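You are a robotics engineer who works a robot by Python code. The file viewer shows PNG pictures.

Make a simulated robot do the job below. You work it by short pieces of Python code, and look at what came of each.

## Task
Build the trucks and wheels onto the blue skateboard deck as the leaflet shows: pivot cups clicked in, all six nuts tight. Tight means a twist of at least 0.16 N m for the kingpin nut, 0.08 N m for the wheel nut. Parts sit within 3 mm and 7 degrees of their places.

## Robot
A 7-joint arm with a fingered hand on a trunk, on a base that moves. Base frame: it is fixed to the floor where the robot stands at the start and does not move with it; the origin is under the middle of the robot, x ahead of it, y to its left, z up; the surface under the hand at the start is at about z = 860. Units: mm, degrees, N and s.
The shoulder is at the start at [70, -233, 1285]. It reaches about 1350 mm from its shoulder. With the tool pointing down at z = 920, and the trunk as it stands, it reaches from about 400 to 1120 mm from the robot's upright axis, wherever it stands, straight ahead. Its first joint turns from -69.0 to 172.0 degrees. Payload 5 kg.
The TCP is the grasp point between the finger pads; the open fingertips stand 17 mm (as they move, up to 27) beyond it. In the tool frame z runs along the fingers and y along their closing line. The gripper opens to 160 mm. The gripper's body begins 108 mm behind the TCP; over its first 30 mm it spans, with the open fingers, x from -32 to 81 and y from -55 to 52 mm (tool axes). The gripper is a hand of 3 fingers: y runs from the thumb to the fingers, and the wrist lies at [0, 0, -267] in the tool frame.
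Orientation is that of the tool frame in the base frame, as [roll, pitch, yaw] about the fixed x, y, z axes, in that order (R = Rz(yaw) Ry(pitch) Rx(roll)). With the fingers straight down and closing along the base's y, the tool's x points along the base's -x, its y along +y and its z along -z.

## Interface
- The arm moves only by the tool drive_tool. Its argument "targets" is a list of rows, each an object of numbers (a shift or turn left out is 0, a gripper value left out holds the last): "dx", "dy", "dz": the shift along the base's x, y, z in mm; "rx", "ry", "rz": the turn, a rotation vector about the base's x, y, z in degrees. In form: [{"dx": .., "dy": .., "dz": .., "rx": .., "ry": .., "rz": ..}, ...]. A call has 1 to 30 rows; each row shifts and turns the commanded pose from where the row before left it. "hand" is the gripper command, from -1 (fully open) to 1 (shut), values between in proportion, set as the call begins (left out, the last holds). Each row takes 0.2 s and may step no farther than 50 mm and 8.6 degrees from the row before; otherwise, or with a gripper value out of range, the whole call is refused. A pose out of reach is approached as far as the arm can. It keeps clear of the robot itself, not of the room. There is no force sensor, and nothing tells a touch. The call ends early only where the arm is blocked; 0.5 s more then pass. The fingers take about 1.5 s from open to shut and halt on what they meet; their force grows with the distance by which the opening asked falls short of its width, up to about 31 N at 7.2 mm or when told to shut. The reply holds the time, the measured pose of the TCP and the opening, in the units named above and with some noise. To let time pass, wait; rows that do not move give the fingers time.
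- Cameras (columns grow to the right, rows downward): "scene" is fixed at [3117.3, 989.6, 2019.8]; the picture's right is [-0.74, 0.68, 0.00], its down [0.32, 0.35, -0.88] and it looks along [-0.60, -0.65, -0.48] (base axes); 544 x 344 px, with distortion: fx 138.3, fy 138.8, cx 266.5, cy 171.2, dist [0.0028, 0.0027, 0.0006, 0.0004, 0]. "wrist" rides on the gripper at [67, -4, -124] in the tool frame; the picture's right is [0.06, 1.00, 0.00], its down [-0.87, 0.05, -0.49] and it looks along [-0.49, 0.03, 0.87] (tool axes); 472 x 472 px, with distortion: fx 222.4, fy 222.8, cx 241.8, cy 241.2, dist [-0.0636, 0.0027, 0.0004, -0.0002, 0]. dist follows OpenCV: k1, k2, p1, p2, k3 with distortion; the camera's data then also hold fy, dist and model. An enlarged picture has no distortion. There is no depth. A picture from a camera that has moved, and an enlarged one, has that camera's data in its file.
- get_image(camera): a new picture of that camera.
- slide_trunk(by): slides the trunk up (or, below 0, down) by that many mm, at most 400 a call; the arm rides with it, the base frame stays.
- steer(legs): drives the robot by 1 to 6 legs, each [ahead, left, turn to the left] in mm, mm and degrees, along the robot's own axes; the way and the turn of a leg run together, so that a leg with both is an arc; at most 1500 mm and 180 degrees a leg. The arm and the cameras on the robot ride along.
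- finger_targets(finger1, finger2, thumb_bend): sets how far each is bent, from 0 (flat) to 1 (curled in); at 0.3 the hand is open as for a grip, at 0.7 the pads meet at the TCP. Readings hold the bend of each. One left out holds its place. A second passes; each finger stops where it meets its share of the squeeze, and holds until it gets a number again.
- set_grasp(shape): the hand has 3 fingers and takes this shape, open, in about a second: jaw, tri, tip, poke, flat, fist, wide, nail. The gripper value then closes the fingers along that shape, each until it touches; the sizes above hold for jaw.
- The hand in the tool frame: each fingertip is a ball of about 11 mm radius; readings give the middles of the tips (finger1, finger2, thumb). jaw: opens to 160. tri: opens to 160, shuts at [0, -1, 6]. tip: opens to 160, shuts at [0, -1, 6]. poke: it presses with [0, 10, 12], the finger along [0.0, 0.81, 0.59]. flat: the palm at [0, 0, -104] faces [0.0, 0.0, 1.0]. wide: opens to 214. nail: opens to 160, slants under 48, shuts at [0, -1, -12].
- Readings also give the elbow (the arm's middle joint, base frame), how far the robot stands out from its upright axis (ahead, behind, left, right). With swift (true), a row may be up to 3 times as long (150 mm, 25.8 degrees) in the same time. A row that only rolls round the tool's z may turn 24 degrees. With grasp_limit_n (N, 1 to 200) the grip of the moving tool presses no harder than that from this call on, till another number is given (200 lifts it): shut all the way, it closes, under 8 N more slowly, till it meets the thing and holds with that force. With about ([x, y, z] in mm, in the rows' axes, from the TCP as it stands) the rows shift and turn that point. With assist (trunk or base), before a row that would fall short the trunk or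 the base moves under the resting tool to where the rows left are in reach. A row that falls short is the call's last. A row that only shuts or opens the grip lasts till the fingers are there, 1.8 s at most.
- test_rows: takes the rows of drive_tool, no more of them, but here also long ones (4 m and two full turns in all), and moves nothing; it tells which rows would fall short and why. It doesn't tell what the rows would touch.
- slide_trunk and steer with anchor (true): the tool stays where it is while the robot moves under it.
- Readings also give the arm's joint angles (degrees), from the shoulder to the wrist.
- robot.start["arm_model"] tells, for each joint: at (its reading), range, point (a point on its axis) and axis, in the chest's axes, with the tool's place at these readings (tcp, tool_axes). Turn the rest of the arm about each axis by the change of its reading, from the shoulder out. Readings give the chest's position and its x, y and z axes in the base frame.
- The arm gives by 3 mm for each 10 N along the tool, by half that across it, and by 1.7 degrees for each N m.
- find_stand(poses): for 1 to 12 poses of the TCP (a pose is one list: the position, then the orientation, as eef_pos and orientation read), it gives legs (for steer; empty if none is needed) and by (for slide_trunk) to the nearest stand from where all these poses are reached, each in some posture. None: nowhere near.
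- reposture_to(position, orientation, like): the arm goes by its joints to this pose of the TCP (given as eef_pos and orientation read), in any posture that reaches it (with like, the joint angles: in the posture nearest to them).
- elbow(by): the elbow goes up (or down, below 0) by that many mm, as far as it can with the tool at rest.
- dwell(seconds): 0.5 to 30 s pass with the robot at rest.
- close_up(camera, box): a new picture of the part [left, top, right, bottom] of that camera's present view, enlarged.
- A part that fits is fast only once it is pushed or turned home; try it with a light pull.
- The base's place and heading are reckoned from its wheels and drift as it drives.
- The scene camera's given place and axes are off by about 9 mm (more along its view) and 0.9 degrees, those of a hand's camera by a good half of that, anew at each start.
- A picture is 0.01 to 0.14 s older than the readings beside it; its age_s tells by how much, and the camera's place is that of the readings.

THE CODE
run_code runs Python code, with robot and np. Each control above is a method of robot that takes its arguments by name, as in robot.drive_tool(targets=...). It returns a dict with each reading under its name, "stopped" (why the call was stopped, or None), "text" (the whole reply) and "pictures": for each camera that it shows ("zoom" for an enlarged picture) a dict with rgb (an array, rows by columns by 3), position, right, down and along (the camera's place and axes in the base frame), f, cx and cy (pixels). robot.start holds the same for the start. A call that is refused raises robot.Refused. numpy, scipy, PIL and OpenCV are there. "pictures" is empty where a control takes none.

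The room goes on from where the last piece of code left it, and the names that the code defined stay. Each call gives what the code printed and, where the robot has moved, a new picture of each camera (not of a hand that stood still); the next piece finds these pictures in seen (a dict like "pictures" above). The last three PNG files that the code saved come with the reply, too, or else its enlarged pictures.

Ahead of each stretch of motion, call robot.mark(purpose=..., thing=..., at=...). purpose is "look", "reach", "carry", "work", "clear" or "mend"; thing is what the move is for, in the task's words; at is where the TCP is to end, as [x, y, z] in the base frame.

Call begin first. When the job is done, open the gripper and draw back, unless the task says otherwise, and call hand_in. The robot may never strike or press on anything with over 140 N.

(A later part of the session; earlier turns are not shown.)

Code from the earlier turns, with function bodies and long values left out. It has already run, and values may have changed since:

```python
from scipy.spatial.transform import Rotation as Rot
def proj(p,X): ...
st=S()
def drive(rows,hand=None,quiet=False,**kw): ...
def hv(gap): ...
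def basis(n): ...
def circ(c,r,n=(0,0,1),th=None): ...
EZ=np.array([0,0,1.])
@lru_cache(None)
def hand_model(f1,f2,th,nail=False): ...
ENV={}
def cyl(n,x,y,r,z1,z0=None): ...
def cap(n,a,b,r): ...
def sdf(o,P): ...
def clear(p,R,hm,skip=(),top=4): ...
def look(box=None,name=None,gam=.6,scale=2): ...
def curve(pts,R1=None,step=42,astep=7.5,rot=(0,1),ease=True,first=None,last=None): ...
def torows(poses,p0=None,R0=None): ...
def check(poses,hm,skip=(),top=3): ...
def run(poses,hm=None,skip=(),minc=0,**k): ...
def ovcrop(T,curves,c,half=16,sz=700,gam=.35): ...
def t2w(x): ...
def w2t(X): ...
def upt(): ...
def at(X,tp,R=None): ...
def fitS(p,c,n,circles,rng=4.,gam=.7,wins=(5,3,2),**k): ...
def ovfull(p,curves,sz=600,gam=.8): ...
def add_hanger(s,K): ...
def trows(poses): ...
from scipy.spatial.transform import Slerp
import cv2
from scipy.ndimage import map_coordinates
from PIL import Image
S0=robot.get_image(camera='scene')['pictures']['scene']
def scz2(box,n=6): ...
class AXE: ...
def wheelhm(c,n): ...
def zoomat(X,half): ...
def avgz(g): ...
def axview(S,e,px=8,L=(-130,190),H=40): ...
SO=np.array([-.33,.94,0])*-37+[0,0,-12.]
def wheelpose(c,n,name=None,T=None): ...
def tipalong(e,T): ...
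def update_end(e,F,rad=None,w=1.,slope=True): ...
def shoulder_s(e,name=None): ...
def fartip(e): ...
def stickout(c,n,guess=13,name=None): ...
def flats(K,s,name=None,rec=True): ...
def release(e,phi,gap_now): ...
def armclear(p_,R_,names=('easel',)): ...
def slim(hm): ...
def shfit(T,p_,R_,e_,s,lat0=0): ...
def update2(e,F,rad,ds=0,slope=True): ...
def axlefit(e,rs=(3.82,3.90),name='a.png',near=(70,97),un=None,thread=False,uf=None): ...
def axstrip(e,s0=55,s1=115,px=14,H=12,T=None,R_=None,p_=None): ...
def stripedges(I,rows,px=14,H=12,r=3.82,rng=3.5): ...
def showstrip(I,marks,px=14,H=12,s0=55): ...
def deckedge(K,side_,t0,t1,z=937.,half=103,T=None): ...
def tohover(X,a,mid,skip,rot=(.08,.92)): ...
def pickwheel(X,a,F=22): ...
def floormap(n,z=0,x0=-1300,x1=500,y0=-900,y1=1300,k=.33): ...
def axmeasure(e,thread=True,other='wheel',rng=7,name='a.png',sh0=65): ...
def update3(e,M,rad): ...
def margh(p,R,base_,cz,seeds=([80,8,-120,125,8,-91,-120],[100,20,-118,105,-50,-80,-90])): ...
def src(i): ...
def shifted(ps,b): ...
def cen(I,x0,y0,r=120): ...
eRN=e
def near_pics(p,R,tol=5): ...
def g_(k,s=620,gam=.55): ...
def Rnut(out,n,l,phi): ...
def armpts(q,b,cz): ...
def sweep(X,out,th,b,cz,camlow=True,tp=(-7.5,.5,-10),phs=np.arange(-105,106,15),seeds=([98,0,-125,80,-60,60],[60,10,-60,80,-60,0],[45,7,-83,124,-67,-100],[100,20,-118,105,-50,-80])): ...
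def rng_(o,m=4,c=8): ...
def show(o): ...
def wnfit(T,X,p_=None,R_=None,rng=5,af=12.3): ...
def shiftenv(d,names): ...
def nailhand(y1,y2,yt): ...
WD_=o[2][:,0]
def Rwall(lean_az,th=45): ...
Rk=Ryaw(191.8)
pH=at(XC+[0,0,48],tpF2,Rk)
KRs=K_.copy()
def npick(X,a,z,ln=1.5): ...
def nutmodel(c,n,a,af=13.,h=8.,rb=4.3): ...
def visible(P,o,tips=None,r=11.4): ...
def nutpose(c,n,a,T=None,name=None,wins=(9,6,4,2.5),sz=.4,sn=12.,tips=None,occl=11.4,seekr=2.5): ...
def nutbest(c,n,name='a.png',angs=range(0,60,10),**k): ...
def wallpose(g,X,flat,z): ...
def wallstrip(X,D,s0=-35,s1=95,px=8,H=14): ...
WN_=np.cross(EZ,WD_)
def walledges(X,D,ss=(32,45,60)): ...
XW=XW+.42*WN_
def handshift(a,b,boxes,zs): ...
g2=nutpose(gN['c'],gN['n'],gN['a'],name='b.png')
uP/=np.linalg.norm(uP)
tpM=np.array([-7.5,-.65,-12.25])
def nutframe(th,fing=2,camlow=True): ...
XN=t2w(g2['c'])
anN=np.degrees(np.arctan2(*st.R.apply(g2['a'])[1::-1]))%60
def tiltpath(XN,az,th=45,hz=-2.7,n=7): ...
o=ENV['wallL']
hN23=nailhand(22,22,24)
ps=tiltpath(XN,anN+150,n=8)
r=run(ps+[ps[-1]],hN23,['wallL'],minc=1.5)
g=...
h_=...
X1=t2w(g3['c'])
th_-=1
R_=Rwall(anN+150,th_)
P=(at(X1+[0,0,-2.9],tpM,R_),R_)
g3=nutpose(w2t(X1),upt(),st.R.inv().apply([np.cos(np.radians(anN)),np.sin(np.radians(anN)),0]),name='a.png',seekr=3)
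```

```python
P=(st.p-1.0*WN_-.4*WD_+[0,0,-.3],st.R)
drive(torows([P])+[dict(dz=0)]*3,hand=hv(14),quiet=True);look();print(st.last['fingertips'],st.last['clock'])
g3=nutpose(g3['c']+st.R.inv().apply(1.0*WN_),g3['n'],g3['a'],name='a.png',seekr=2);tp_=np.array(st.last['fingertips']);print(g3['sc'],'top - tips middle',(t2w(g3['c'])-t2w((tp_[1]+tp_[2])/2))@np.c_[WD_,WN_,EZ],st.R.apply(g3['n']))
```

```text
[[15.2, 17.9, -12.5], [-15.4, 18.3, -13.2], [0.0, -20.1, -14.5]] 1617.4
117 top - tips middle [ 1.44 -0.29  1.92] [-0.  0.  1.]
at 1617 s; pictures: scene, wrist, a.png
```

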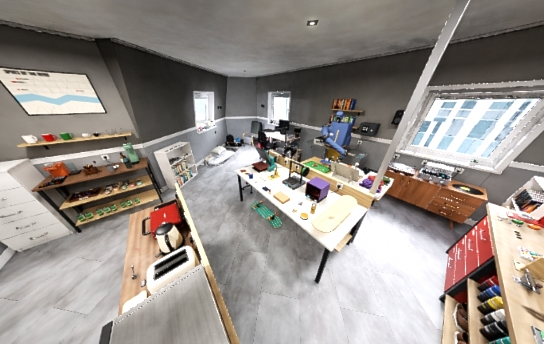

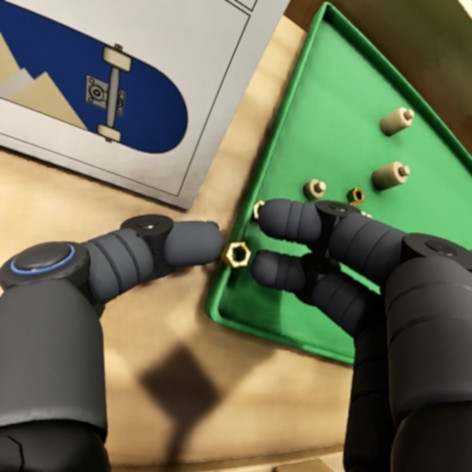

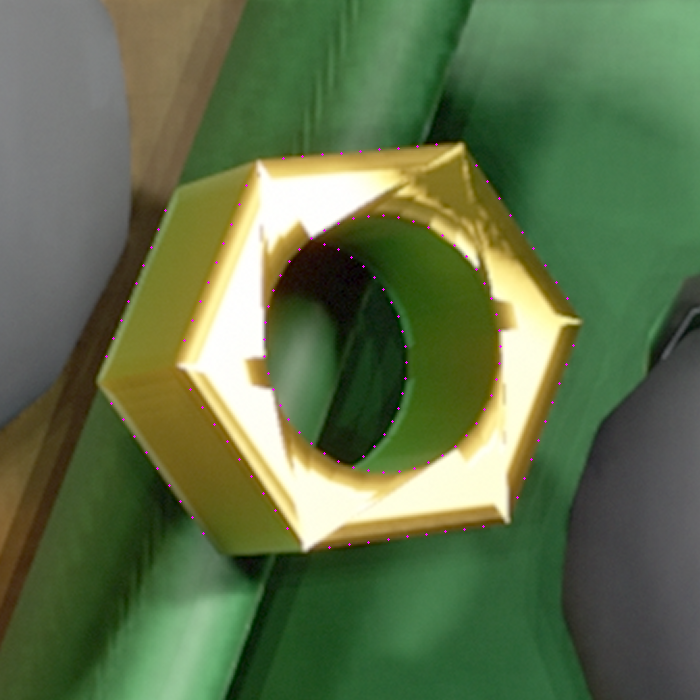

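```python
drive([dict(dz=0)],hand=1,grasp_limit_n=6,quiet=True);print(st.last['fingertips'],st.last['clock'])
drive([dict(dz=0)]*3,quiet=True);look();print(st.last['fingertips'])
g4=nutpose(g3['c'],g3['n'],g3['a'],name='a.png',seekr=2);print(g4['sc'],g4['N'],'top - tips middle',(t2w(g4['c'])-t2w(tpM))@np.c_[WD_,WN_,EZ],st.R.apply(g4['n']))
```

```text
[[15.0, 8.9, -12.7], [-14.1, 13.0, -11.9], [-0.3, -15.1, -14.0]] 1618.5
[[15.1, 7.4, -12.9], [-14.1, 13.0, -11.9], [-0.2, -14.1, -14.3]]
71 95 top - tips middle [ 0.39 -0.02  3.2 ] [-0.01 -0.05  1.  ]
at 1619 s; pictures: scene, wrist, a.png
```

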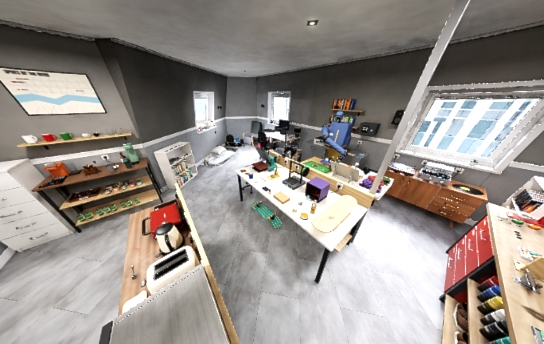

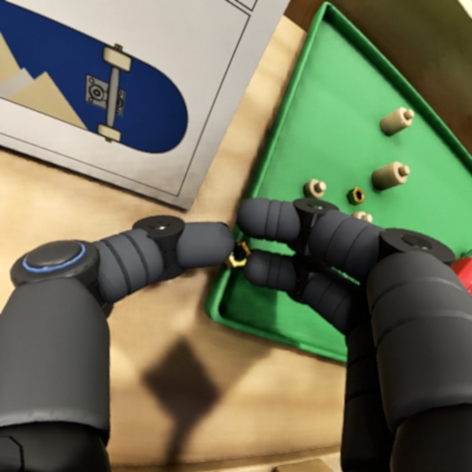

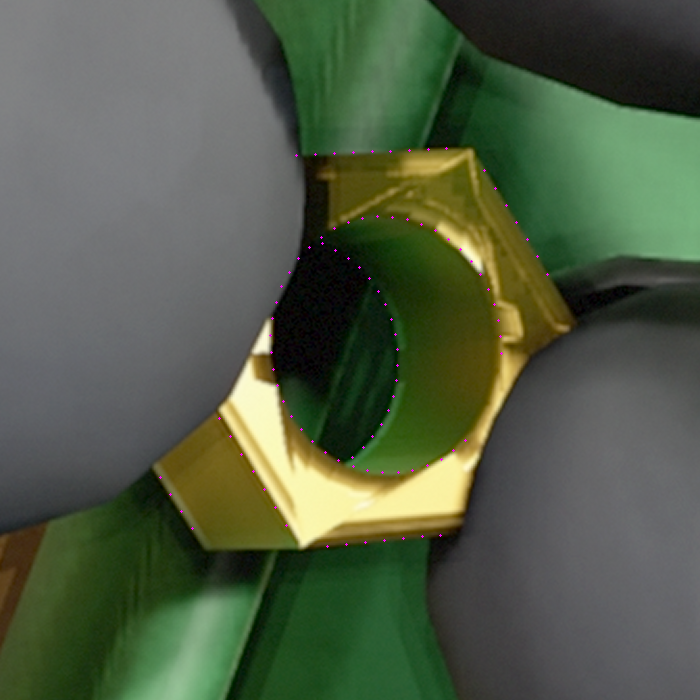

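```python
del ENV['wnut']
def npose(e,g,phi,s):
    """the nut's inner face at s along the axle; phi: the hand's lean, clockwise seen from outside"""
    R_=Rnut(e.out,g['n'],np.array([0,0,-1.]),phi);return (at(e.A+e.out*s,g['c']-8*g['n'],R_),R_)
eRF=AXE();eRF.out=-eRN.out;eRF.A=eRN.A+[0,-1.5,2];eRF.s='R';eRF.far=True;e=eRF;g=g4
for nme,sg in(('wheelRF',1),('wheelRN',-1)): ENV[nme]=('wheel',e.A+sg*e.out*81,e.out)
sdf0=globals().get('sdf0',sdf)
def sdf(o,P):
    if o[0]!='wheel': return sdf0(o,P)
    d=P-o[1];a=d@o[2];r=np.linalg.norm(d-a[:,None]*o[2],axis=1);q=np.c_[r-24,abs(a)-13];return np.linalg.norm(np.maximum(q,0),axis=1)+np.minimum(q.max(1),0)-3
add_hanger('R',KRs);cap('haxleR',e.A-e.out*108,e.A+e.out*108,3.9)
hNt=nailhand(7,13,14)
for ph in(-110,-100,-90,-60,-30,0,15): print(ph,clear(*npose(e,g,ph,108.5),hNt,['haxleR'],3))
for ph0 in(-100,-90):
  for mid,rot in(([[835,190,935],[800,110,1000]],(.12,.95)),([[842,195,930],[830,110,990]],(.05,.9))):
    P1=npose(e,g,ph0,126);ps=curve([st.p+[0,0,14]]+mid+[P1[0]+[16,2,0],P1[0]],P1[1],step=30,astep=7.5,rot=rot,first=7,last=5)
    print(ph0,len(ps),check(ps,hNt,['wallL']),trows(ps)[:150])
```

```text
-110 [(2.2, 'wheelRF', 'th2'), (5.4, 'toolbar', 'wrist'), (19.0, 'deck', 'f21')]
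-100 [(2.2, 'wheelRF', 'th2'), (17.1, 'deck', 'f21'), (34.6, 'toolbar', 'wrist')]
-90 [(2.2, 'wheelRF', 'th2'), (16.0, 'deck', 'f21'), (35.0, 'hmidR', 'nail')]
-60 [(2.2, 'wheelRF', 'th2'), (16.6, 'deck', 'f21'), (32.9, 'tailR0', 'f21')]
-30 [(2.2, 'wheelRF', 'th2'), (24.2, 'deck', 'f21'), (29.0, 'tailR0', 'f21')]
0 [(2.2, 'wheelRF', 'th2'), (31.5, 'deck', 'f12'), (36.2, 'hmidR', 'nail')]
15 [(2.2, 'wheelRF', 'th2'), (28.6, 'deck', 'nail'), (36.3, 'hmidR', 'nail')]
-100 22 [(9.6, 'floor', 'nail', 0), (10.9, 'haxleR', 'nail', 21), (12.4, 'bench', 'th1', 0)] every row is in reach
fingertips at the last pose, as now bent (base frame): [[740.0, 60.0, 999.0], [724.0, 50.0, 975.0], [722.0, 41.0, 1005.0]]
-100 22 [(9.6, 'floor', 'nail', 0), (10.9, 'haxleR', 'nail', 21), (12.4, 'bench', 'th1', 0)] every row is in reach
fingertips at the last pose, as now bent (base frame): [[740.0, 60.0, 999.0], [724.0, 50.0, 976.0], [722.0, 41.0, 1005.0]]
-90 21 [(9.6, 'floor', 'nail', 0), (10.9, 'haxleR', 'nail', 20), (12.4, 'bench', 'th1', 0)] every row is in reach
fingertips at the last pose, as now bent (base frame): [[740.0, 61.0, 997.0], [724.0, 48.0, 975.0], [722.0, 44.0, 1006.0]]
-90 21 [(9.6, 'floor', 'nail', 0), (10.9, 'haxleR', 'nail', 20), (12.4, 'bench', 'th1', 0)] every row is in reach
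fingertips at the last pose, as now bent (base frame): [[740.0, 62.0, 996.0], [724.0, 48.0, 975.0], [723.0, 44.0, 1005.0]]
at 1619 s; pictures: scene, wrist
```

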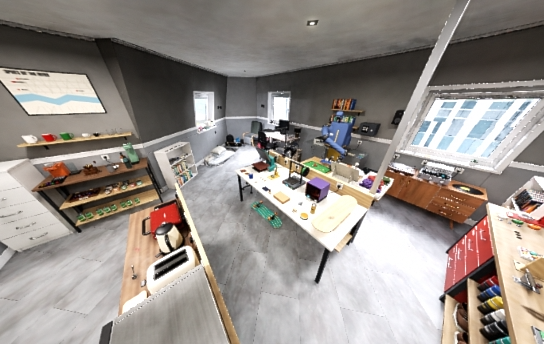

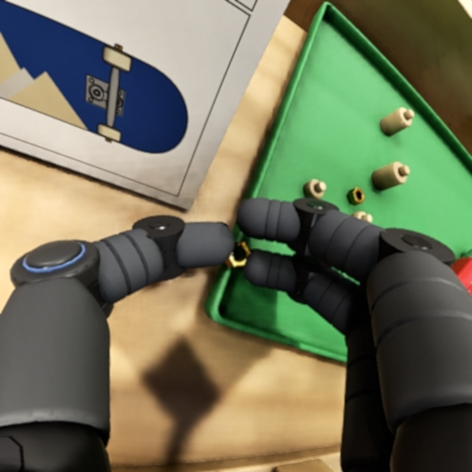

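```python
PH0=-90;P1=npose(e,g,PH0,126);ps=curve([st.p+[0,0,14],[835,190,935],[800,110,1000],P1[0]+[16,2,0],P1[0]],P1[1],step=30,astep=7.5,rot=(.12,.95),first=7,last=5)
robot.mark(purpose='carry',thing='wheel nut',at=list(map(float,npose(e,g,PH0,109)[0])))
r=run(ps+[ps[-1]],hNt,['wallL'],minc=5);print(r['elbow'],r['fingertips'])
g5=nutpose(g['c'],g['n'],g['a'],seekr=1.5);print(g5['c'],g5['n'],g5['sc'],np.degrees(np.arccos(g5['n']@g['n'])))
T=zoomat(e.A+e.out*108,62);d=st.R.inv().apply(e.out)
ovfull(T,[proj(T,circ(w2t(e.A+e.out*s),r_,d)) for s,r_ in((111.5,3),(97,18.45),(97,9.1))],900,.7).save('a.png')
print(trows([npose(e,g,ph,109) for ph in range(-90,21,10)])[:200])
```

```text
clear [(9.6, 'floor', 'nail', 0), (10.9, 'haxleR', 'nail', 20), (12.4, 'bench', 'th1', 0)] 22
t 1624.6 cmd [715.82  62.3  993.24] meas-cmd [ 1.75 -3.65  2.9 ] rot [-0.29 -0.06  0.09] gap 3.1 q [75, 22, -113, 80, 1, 72, -157] 
[664.8, -514.0, 1263.6] [[15.1, 7.4, -12.9], [-14.8, 12.2, -10.8], [-0.2, -14.1, -14.3]]
[ -5.67   0.54 -13.42] [ 0.54  0.43 -0.72] 74 1.625147052526452
every row is in reach
fingertips at the last pose, as now bent (base frame): [[722.0, 47.0, 974.0], [705.0, 32.0, 994.0], [706.0, 63.0, 988.0]]
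at 1625 s; pictures: scene, wrist, a.png
```

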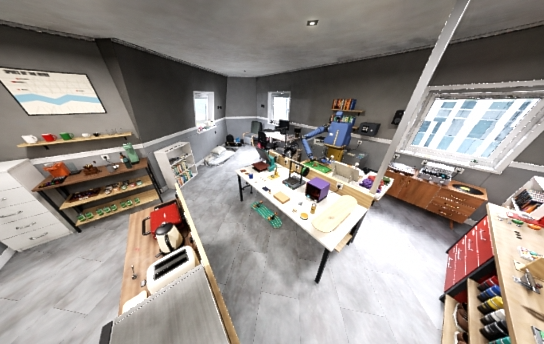

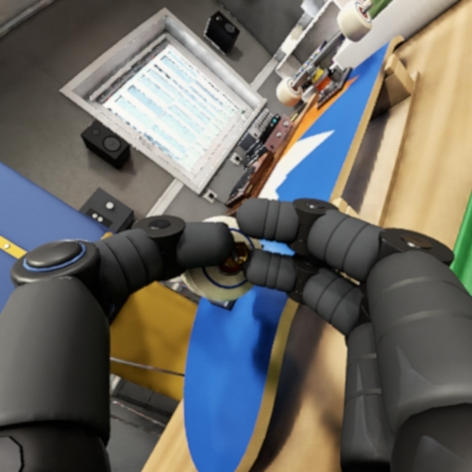

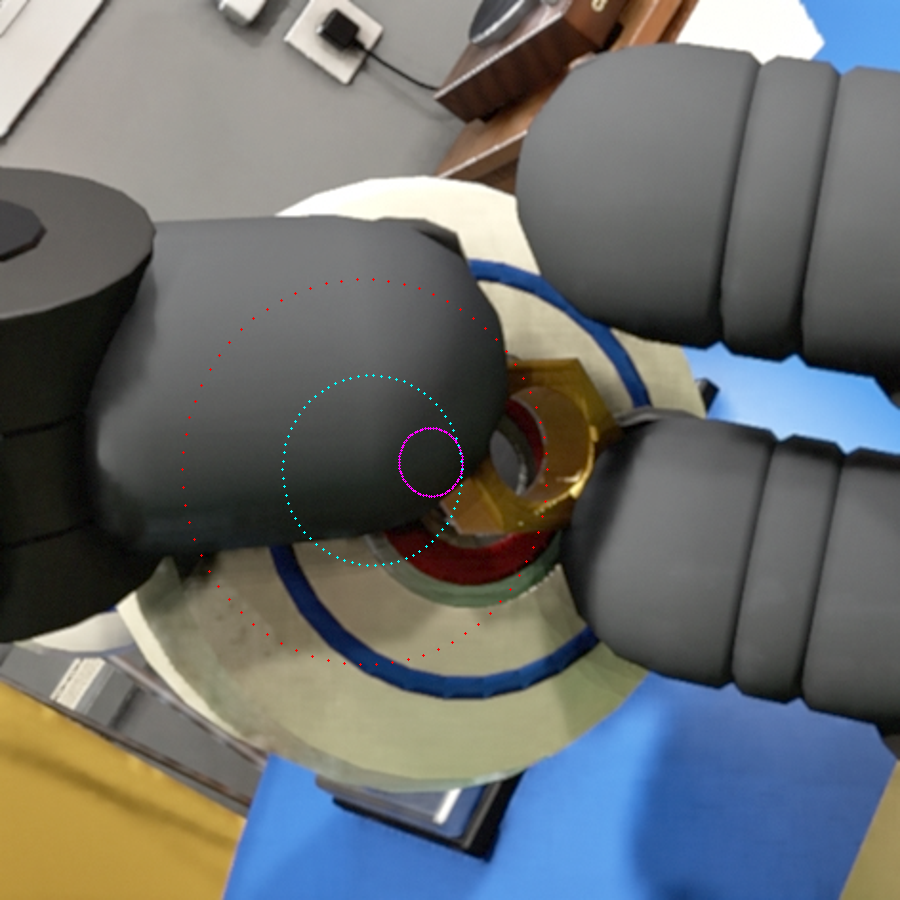

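```python
uv=proj(S0,e.A+e.out*20+SO);S=scz2([uv[0]-9,uv[1]-6,uv[0]+9,uv[1]+6],12);im=Image.fromarray((255*(S['rgb'].clip(0,255)/255.)**.8).astype(np.uint8));im.resize((im.size[0]*3,im.size[1]*3),Image.BICUBIC).save('a.png')
best=None
for s in(97,105,112,118):
    arcs=[(25,165),(275,335)];f=fitS(T,w2t(e.A+e.out*s),d,[(18.45,0,arcs,0),(16.55,0,arcs,0)],rng=9,free=False,sz=30,wins=(6,3,2));X_=t2w(f['c'])-e.A;print(s,'s',round(X_@e.out,1),'off axis',(X_-e.out*(X_@e.out)).round(1),round(f['res'],2))
    if best is None or f['res']<best['res']: best=f
ovfull(T,best['curves'],700,.7).save('b.png')
```

```text
97 s 102.2 off axis [-0.   1.1 -6.9] 0.92
105 s 108.9 off axis [-0.   0.3 -5.1] 0.88
112 s 113.0 off axis [-0.1 -0.2 -3.6] 0.54
118 s 119.5 off axis [-0.1 -0.9 -1.2] 0.23
at 1625 s; pictures: a.png, b.png
```

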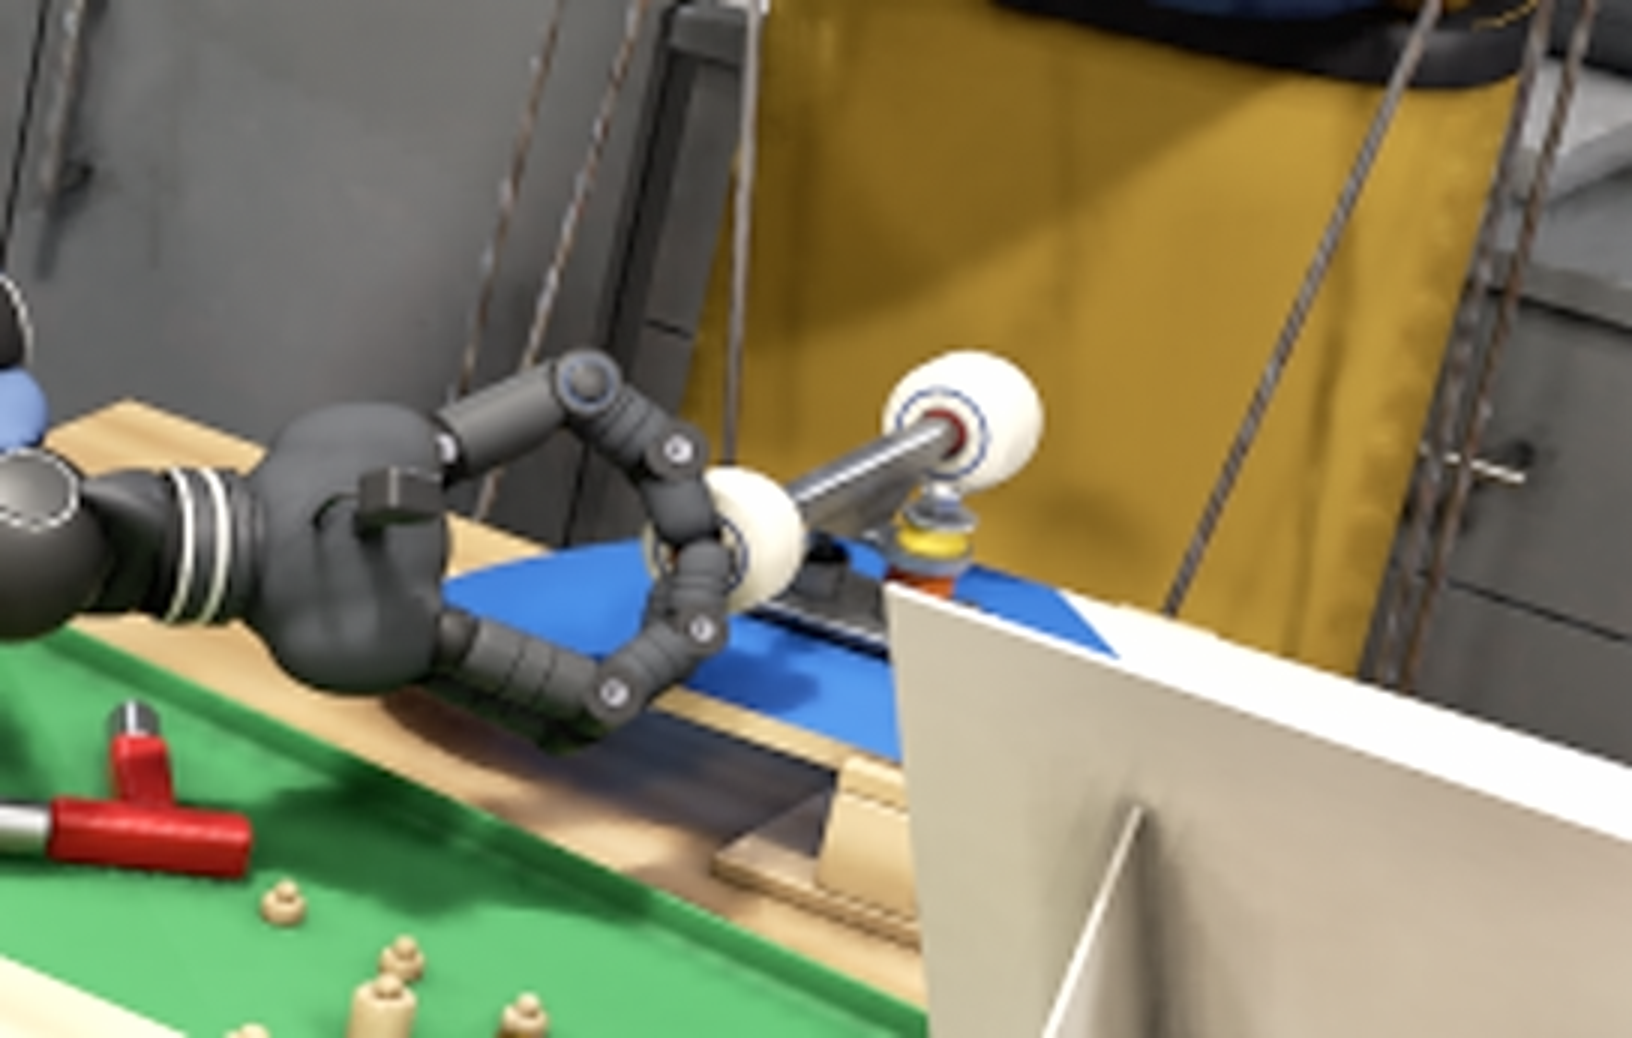

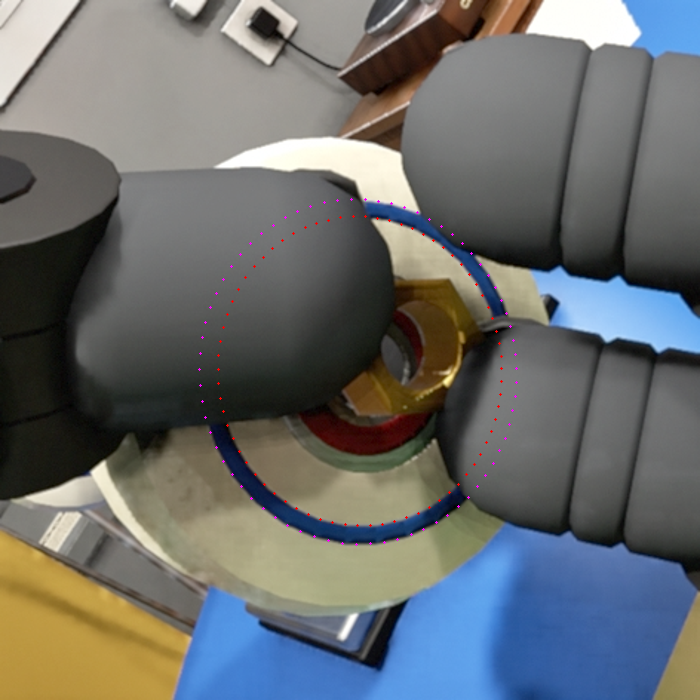

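```python
i0=[i for i,l in enumerate(st.log) if abs(l[2]['clock']-1597.8)<.05][-1];pS,RS_=st.p,st.R;st.p,st.R=st.log[i0][0],st.log[i0][1]
try:
    ps=curve([[800,40,1080],pH+[-5,0,70],pH],Rk,step=46,astep=8.4,rot=(.35,1),first=12,last=8);print('open hand on the way to nut C:',check(ps[:5],slim(hand_model((91,6),(91,6),(92,5))),['floor'],2))
finally: st.p,st.R=pS,RS_
g=g5;e.A=e.A+[0,-.9,-.8]
robot.mark(purpose='mend',thing='wheel',at=list(map(float,npose(e,g,PH0,114.5)[0])))
run([npose(e,g,PH0,s) for s in(124,121,118,115.5,114.5,114.5)])
def wheelface(e,s,arcs=[(25,165),(275,335)],name='b.png',rng=5):
    T=zoomat(e.A+e.out*s,50);d=st.R.inv().apply(e.out);best=None
    for s0 in(s-4,s,s+4):
        f=fitS(T,w2t(e.A+e.out*s0),d,[(18.45,0,arcs,0),(16.55,0,arcs,0)],rng=rng,free=False,sz=30,wins=(6,3,2,1.5))
        if best is None or f['res']<best['res']: best=f
    X_=t2w(best['c'])-e.A;off=X_-e.out*(X_@e.out);print('wheel face s',round(X_@e.out,1),'off axis',off.round(2),round(best['res'],2))
    if name: ovfull(T,best['curves']+[proj(T,circ(best['c']+d*(111.5-X_@e.out),3,d))],800,.7).save(name)
    return X_@e.out,off
sw,off=wheelface(e,107);g5=nutpose(g['c'],g['n'],g['a'],seekr=1.,name='a.png');print(g5['c'],g5['n'],g5['sc'])
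```

```text
open hand on the way to nut C: [(-13.9, 'wheelRF', 'f22', 0), (9.2, 'haxleR', 'f22', 0)]
t 1625.9 cmd [705.08  61.46 992.83] meas-cmd [ 1.57 -2.35  3.4 ] rot [-0.08  0.08 -0.31] gap 3.1 q [75, 22, -114, 82, 2, 71, -159] 
wheel face s 109.0 off axis [-0.03 -0.49 -0.32] 0.27
[ -5.75   0.57 -13.29] [ 0.54  0.44 -0.72] 76
at 1626 s; pictures: scene, wrist, b.png, a.png
```

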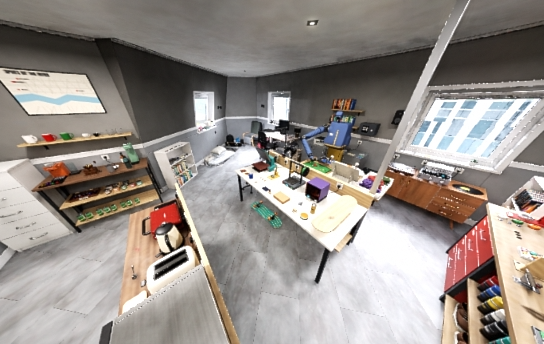

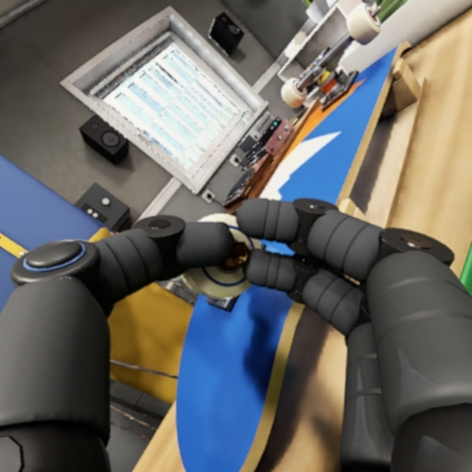

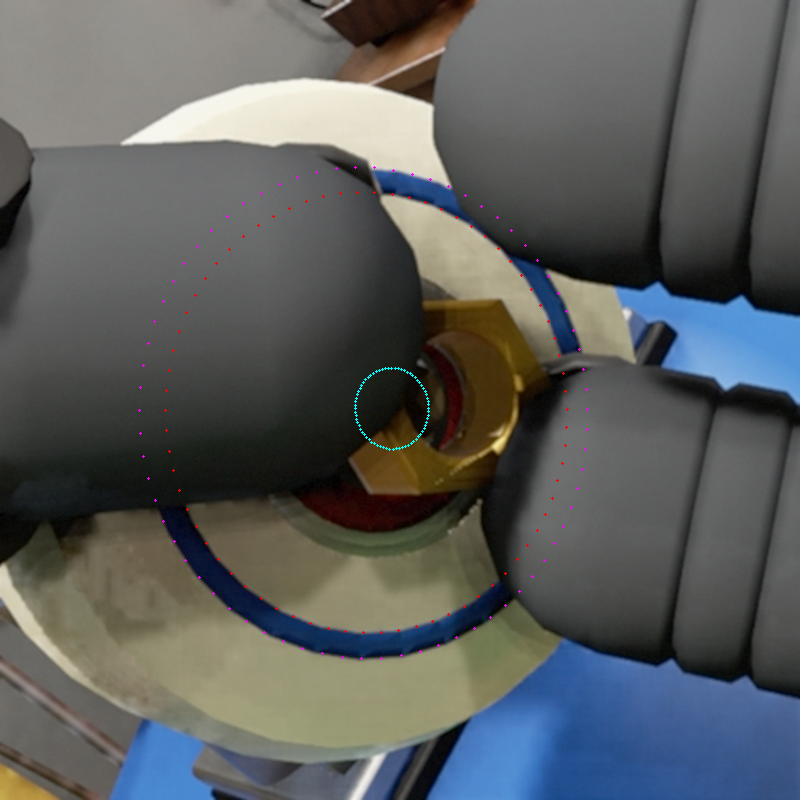

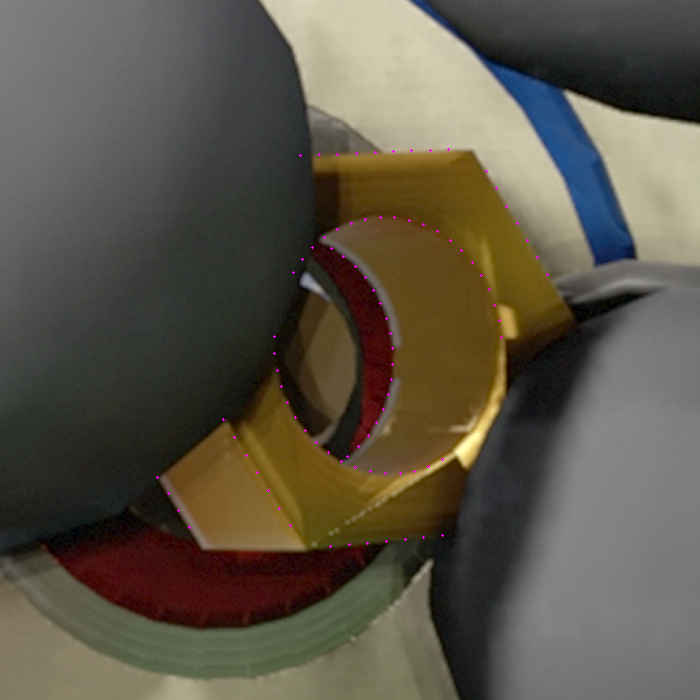

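```python
def tipfit(g,D,name='a.png',rng=2.,r=3.0,T=None):
    """the axle's end face seen through the bore, assumed D mm beyond the nut's inner face; gives its offset from the nut's axis (base axes)"""
    T=T or g['T'];o=np.array(T['position']);n=g['n'];cb=g['c']-8*n;a,b,_=basis(n);G=cv2.GaussianBlur((T['rgb']/255.)**.6,(0,0),1.);th=np.linspace(0,2*np.pi,90,endpoint=False);U=np.cos(th)[:,None]*a+np.sin(th)[:,None]*b;best=None
    for x in np.arange(-rng,rng+.01,.1):
        for y in np.arange(-rng,rng+.01,.1):
            C=cb-D*n+x*a+y*b;P=C+r*U;v=o-P;m=visible(P,o)
            for h in(0,8):
                k=((cb+h*n-P)@n)/(v@n);X_=P+v*k[:,None];m&=(np.linalg.norm(X_-cb-h*n,axis=1)<4.05)|(k<=0)
            if m.sum()<14: continue
            sm=lambda rr:np.array([map_coordinates(G[:,:,j],proj(T,C+rr*U[m])[:,::-1].T,order=1,mode='nearest') for j in range(3)])
            sc_=np.sum(np.linalg.norm(sm(r+.09)-sm(r-.09),axis=0)**.5)/(m.sum()+12)
            if best is None or sc_>best[0]: best=(sc_,x*a+y*b,proj(T,P[m]))
    if name: ovcrop(T,[best[2],proj(T,circ(cb,4.3,n))],g['c']-4*n,8,700,.5).save(name)
    print('tip off the nut axis',st.R.apply(best[1]).round(2),'per mm deeper',st.R.apply((cb-o)/-((cb-o)@n)+n).round(2),round(best[0],3));return st.R.apply(best[1])
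off=tipfit(g5,.5)
```

```text
tip off the nut axis [-0.01 -0.17 -0.1 ] per mm deeper [ 0.01  0.32 -0.37] 0.325
at 1626 s; pictures: a.png
```

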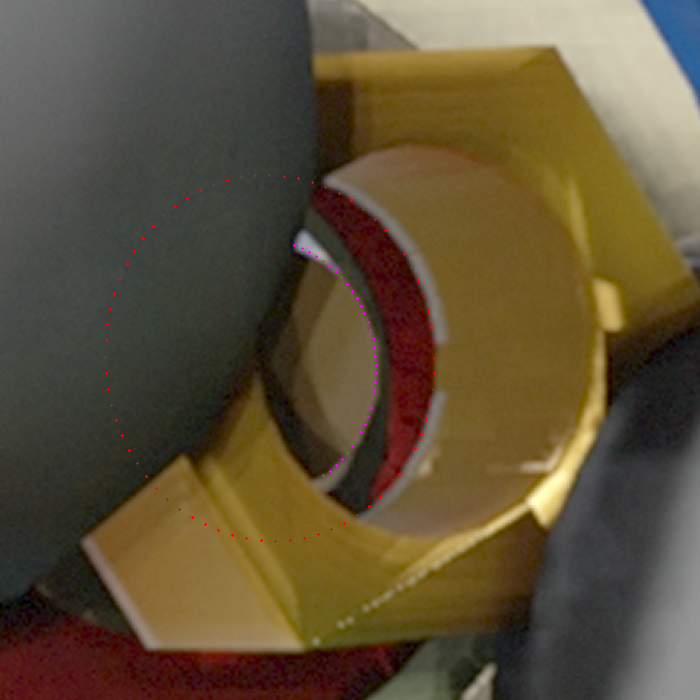

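```python
g=g5;e.A=e.A+2.5*e.out+off
robot.mark(purpose='work',thing='wheel nut',at=list(map(float,npose(e,g,PH0,108.5)[0])))
run([npose(e,g,PH0,s) for s in(111,110,109,109)])
g6=nutpose(g['c'],g['n'],g['a'],seekr=1.);print(g6['c'],g6['n'],g6['sc'],'moved in grip',((g6['c']-g['c'])).round(2),round(np.degrees(np.arccos(g6['n']@g['n'])),1));off=tipfit(g6,-2.5);sw,_=wheelface(e,103)
```

```text
t 1626.8 cmd [702.27  61.42 992.85] meas-cmd [ 2.46 -3.19  2.43] rot [-0.29  0.23  0.04] gap 3.1 q [75, 23, -114, 82, 2, 71, -159] 
[ -5.74   0.52 -13.5 ] [ 0.56  0.45 -0.7 ] 62 moved in grip [ 0.01 -0.04 -0.21] 1.8
tip off the nut axis [-0.    0.06 -0.31] per mm deeper [ 0.    0.35 -0.37] 0.271
wheel face s 103.8 off axis [-0.04 -0.66 -0.22] 0.33
at 1627 s; pictures: scene, wrist, a.png, b.png
```

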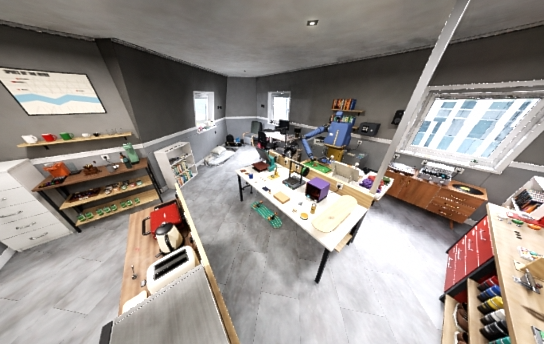

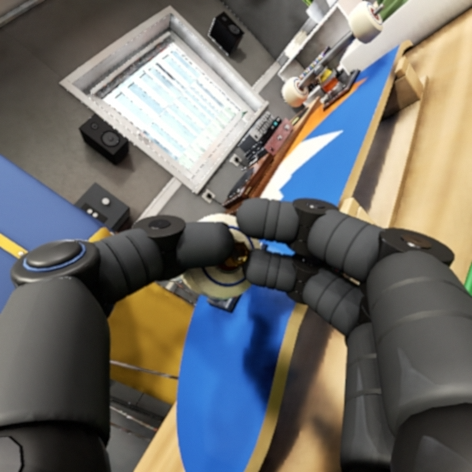

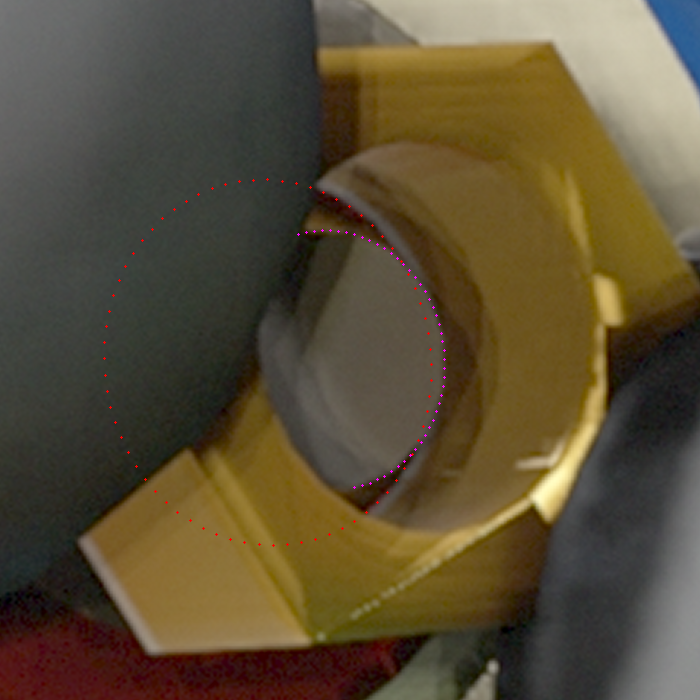

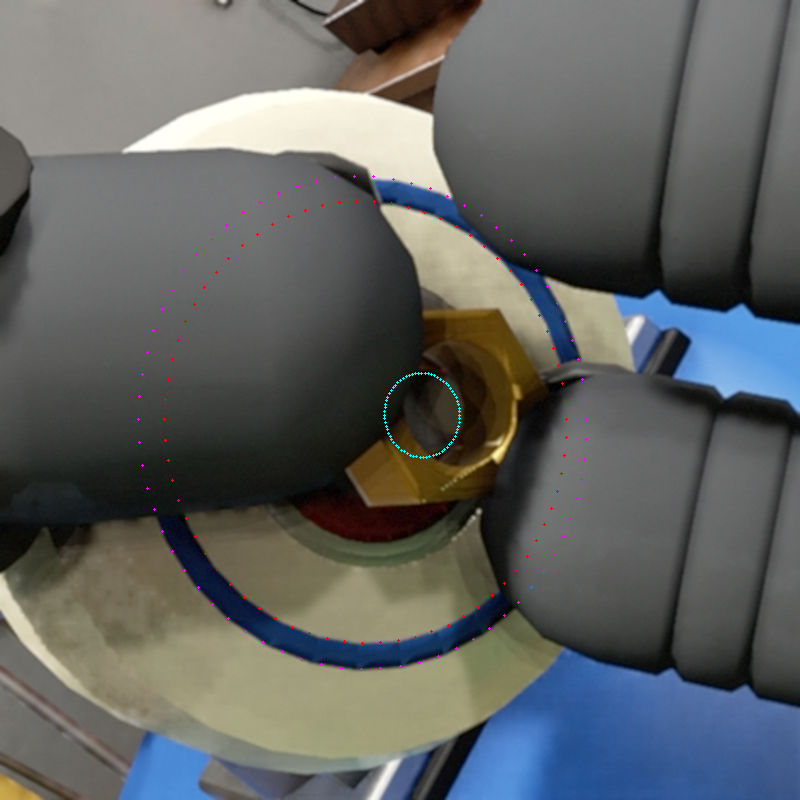

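```python
def tipdepth(g,name='a.png',D0=-2.5):
    """how deep the tip is in the nut, from its apparent place (taking it to be centred)"""
    off=tipfit(g,D0,name,rng=2.4);o=np.array(g['T']['position']);cb=g['c']-8*g['n'];k=st.R.apply((cb-o)/-((cb-o)@g['n'])+g['n']);dd=off@k/(k@k);print('tip in the nut %.2f'%(-D0-dd*-1 if 0 else -D0-dd),'sideways',(off-k*dd).round(2));return -D0-dd,off-k*dd
run([npose(e,g,PH0,s) for s in(108.2,107.5,107.5)])
g6=nutpose(g['c'],g['n'],g['a'],seekr=1.,sn=4);print(g6['c'],g6['n'],g6['sc'],'moved in grip',((g6['c']-g['c'])).round(2),round(np.degrees(np.arccos(g6['n']@g['n'])),1));off=tipfit(g6,-4);sw,_=wheelface(e,102,name=None)
```

```text
t 1627.5 cmd [700.77  61.5  992.87] meas-cmd [ 3.34 -2.68  3.03] rot [-0.12  0.3   0.01] gap 3.1 q [75, 23, -114, 82, 2, 71, -159] 
[ -5.71   0.52 -13.48] [ 0.55  0.44 -0.71] 59 moved in grip [ 0.04 -0.04 -0.19] 0.9
tip off the nut axis [ 0.    0.15 -0.26] per mm deeper [ 0.01  0.33 -0.37] 0.323
wheel face s 102.4 off axis [-0.03 -0.55 -0.11] 0.3
at 1628 s; pictures: scene, wrist, a.png
```

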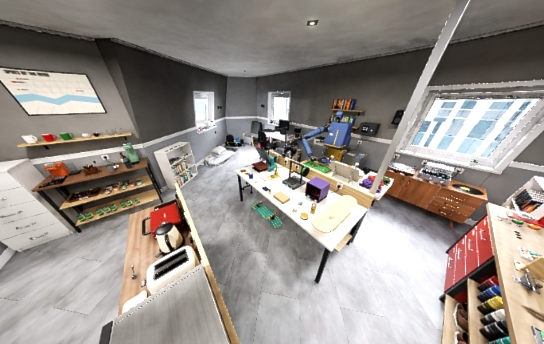

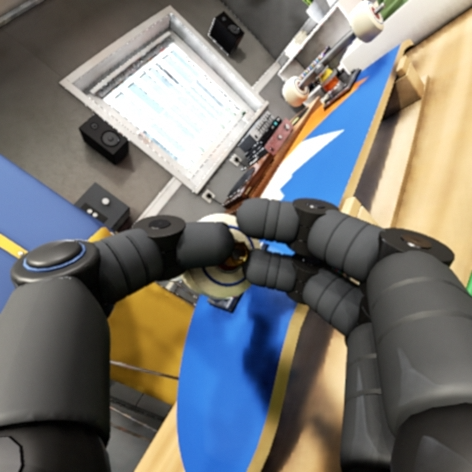

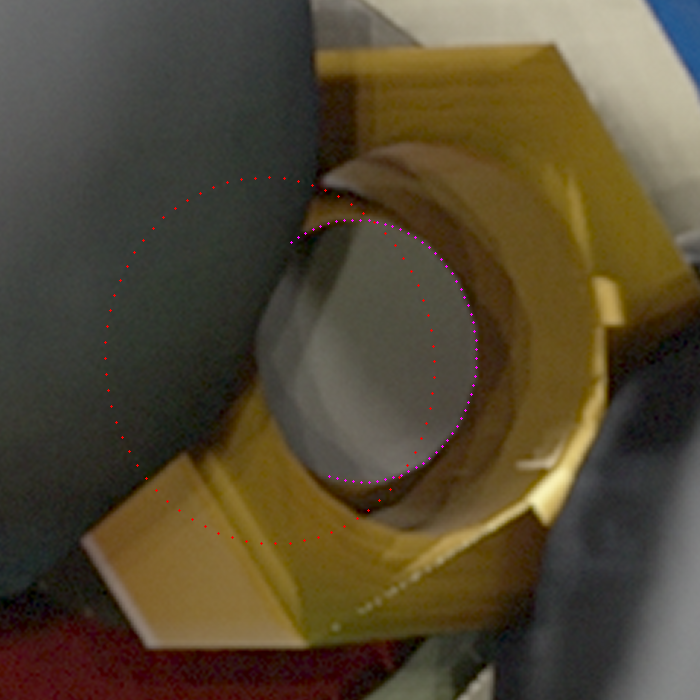

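```python
def tipdepth(g,D0,name='a.png'):
    """how deep the tip is in the nut, from its apparent place (taking it to be centred)"""
    off=tipfit(g,-D0,name,rng=2.2);o=np.array(g['T']['position']);cb=g['c']-8*g['n'];k=st.R.apply((cb-o)/-((cb-o)@g['n'])+g['n']);dd=off@k/(k@k);print('tip in the nut %.2f'%(D0+dd),'sideways',(off-k*dd).round(2));return D0+dd,off-k*dd
run([npose(e,g,PH0,s) for s in(106.7,106,106)])
g6=nutpose(g['c'],g['n'],g['a'],seekr=1.,sn=4);print(g6['c'],g6['n'],g6['sc'],'moved in grip',((g6['c']-g['c'])).round(2),round(np.degrees(np.arccos(g6['n']@g['n'])),1));dep,off=tipdepth(g6,5.5);sw,_=wheelface(e,101,name=None)
```

```text
t 1628.2 cmd [699.27  61.58 992.89] meas-cmd [ 2.31 -3.38  3.37] rot [-0.18  0.22 -0.01] gap 2.6 q [75, 23, -114, 83, 2, 70, -159] 
[ -6.12   0.51 -12.32] [ 0.53  0.5  -0.68] 54 moved in grip [-0.36 -0.05  0.97] 4.5
tip off the nut axis [-0.02  0.42 -0.33] per mm deeper [-0.03  0.38 -0.44] 0.317
tip in the nut 6.41 sideways [0.   0.07 0.06]
wheel face s 100.1 off axis [-0.01 -0.19  0.07] 0.32
at 1628 s; pictures: scene, wrist, a.png
```

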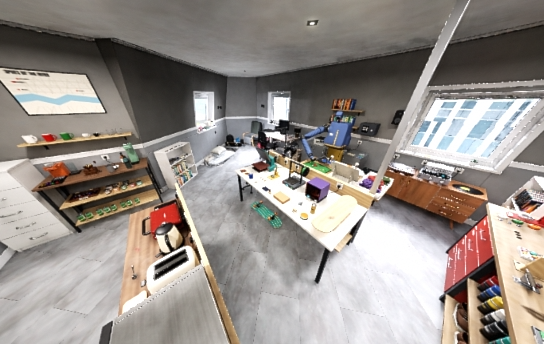

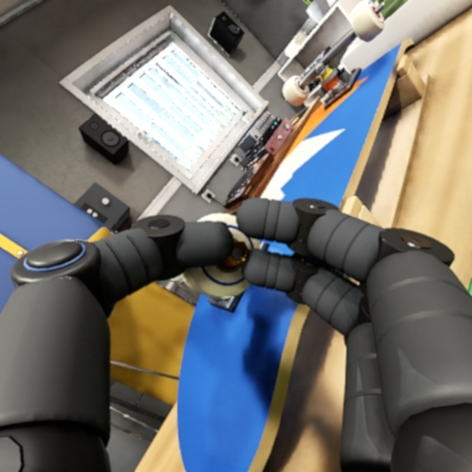

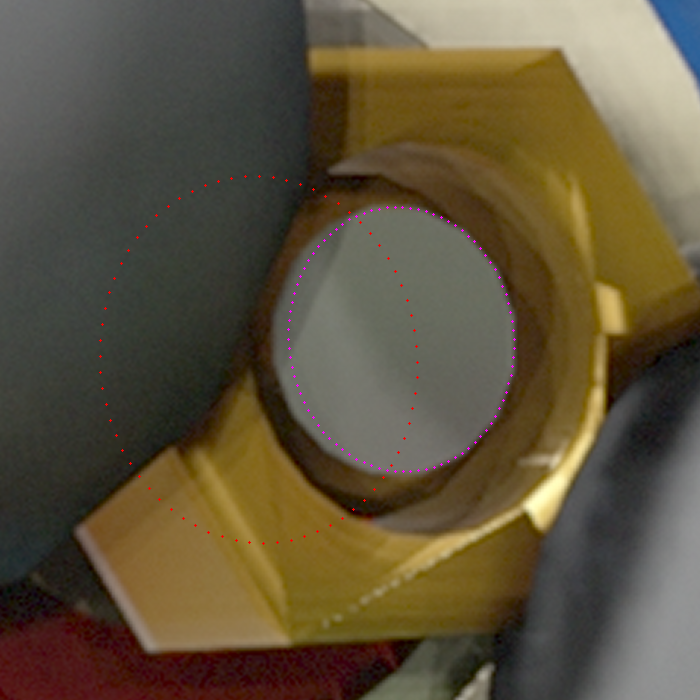

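```python
run([npose(e,g,PH0,s) for s in(105.3,104.8,104.8)])
g7=nutpose(g6['c'],g6['n'],g6['a'],seekr=1.,sn=4,sz=.1);print(g7['c'],g7['n'],g7['sc'],'moved in grip',((g7['c']-g['c'])).round(2),round(np.degrees(np.arccos(g7['n']@g['n'])),1),'axis off',round(np.degrees(np.arccos(st.R.apply(g7['n'])@e.out)),1));dep,off=tipdepth(g7,6.5);sw,_=wheelface(e,100,name=None)
```

```text
t 1629.2 cmd [698.07  61.65 992.91] meas-cmd [ 2.03 -3.57  2.05] rot [-0.27  0.16  0.02] gap 2.5 q [75, 23, -114, 83, 2, 70, -159] 
[ -6.16   0.39 -12.29] [ 0.52  0.53 -0.68] 48 moved in grip [-0.41 -0.18  0.99] 5.8 axis off 5.8
tip off the nut axis [-0.06  0.57 -0.59] per mm deeper [-0.05  0.39 -0.47] 0.291
tip in the nut 7.84 sideways [0.   0.05 0.04]
wheel face s 99.0 off axis [-0.01 -0.15  0.07] 0.32
at 1629 s; pictures: scene, wrist, a.png
```

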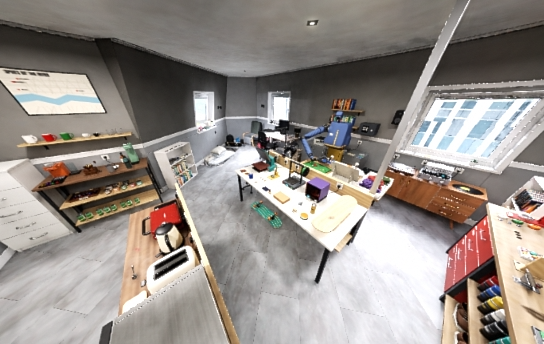

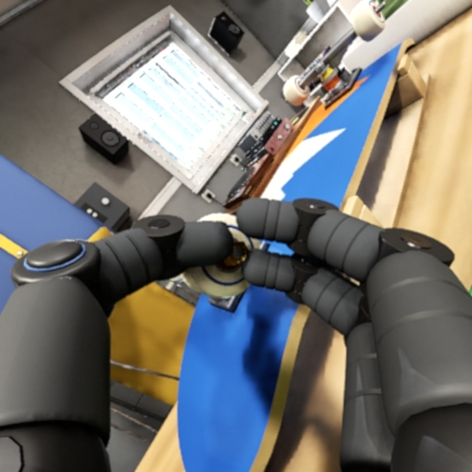

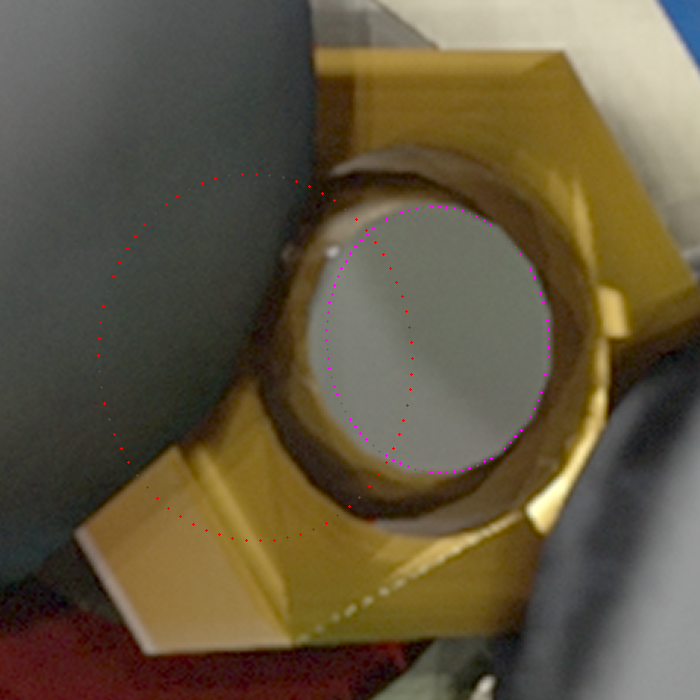

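```python
run([npose(e,g,PH0,s) for s in(104.2,103.7,103.7)])
g8=nutpose(g['c'],g['n'],g['a'],seekr=1.,sn=1,sz=.1);print(g8['c'],g8['n'],g8['sc'],'moved in grip',((g8['c']-g['c'])).round(2));dep,off=tipdepth(g8,8);sw,_=wheelface(e,99,name='b.png')
```

```text
t 1630.0 cmd [696.97  61.71 992.92] meas-cmd [ 2.59 -4.14  2.3 ] rot [-0.29  0.2   0.02] gap 2.5 q [75, 23, -114, 83, 2, 70, -159] 
[ -6.01  -0.23 -12.47] [ 0.54  0.43 -0.73] 64 moved in grip [-0.26 -0.8   0.82]
tip off the nut axis [ 0.03  0.63 -0.68] per mm deeper [ 0.02  0.31 -0.36] 0.368
tip in the nut 9.94 sideways [0.   0.03 0.03]
wheel face s 98.6 off axis [-0.   -0.09  0.36] 0.38
at 1630 s; pictures: scene, wrist, a.png, b.png
```

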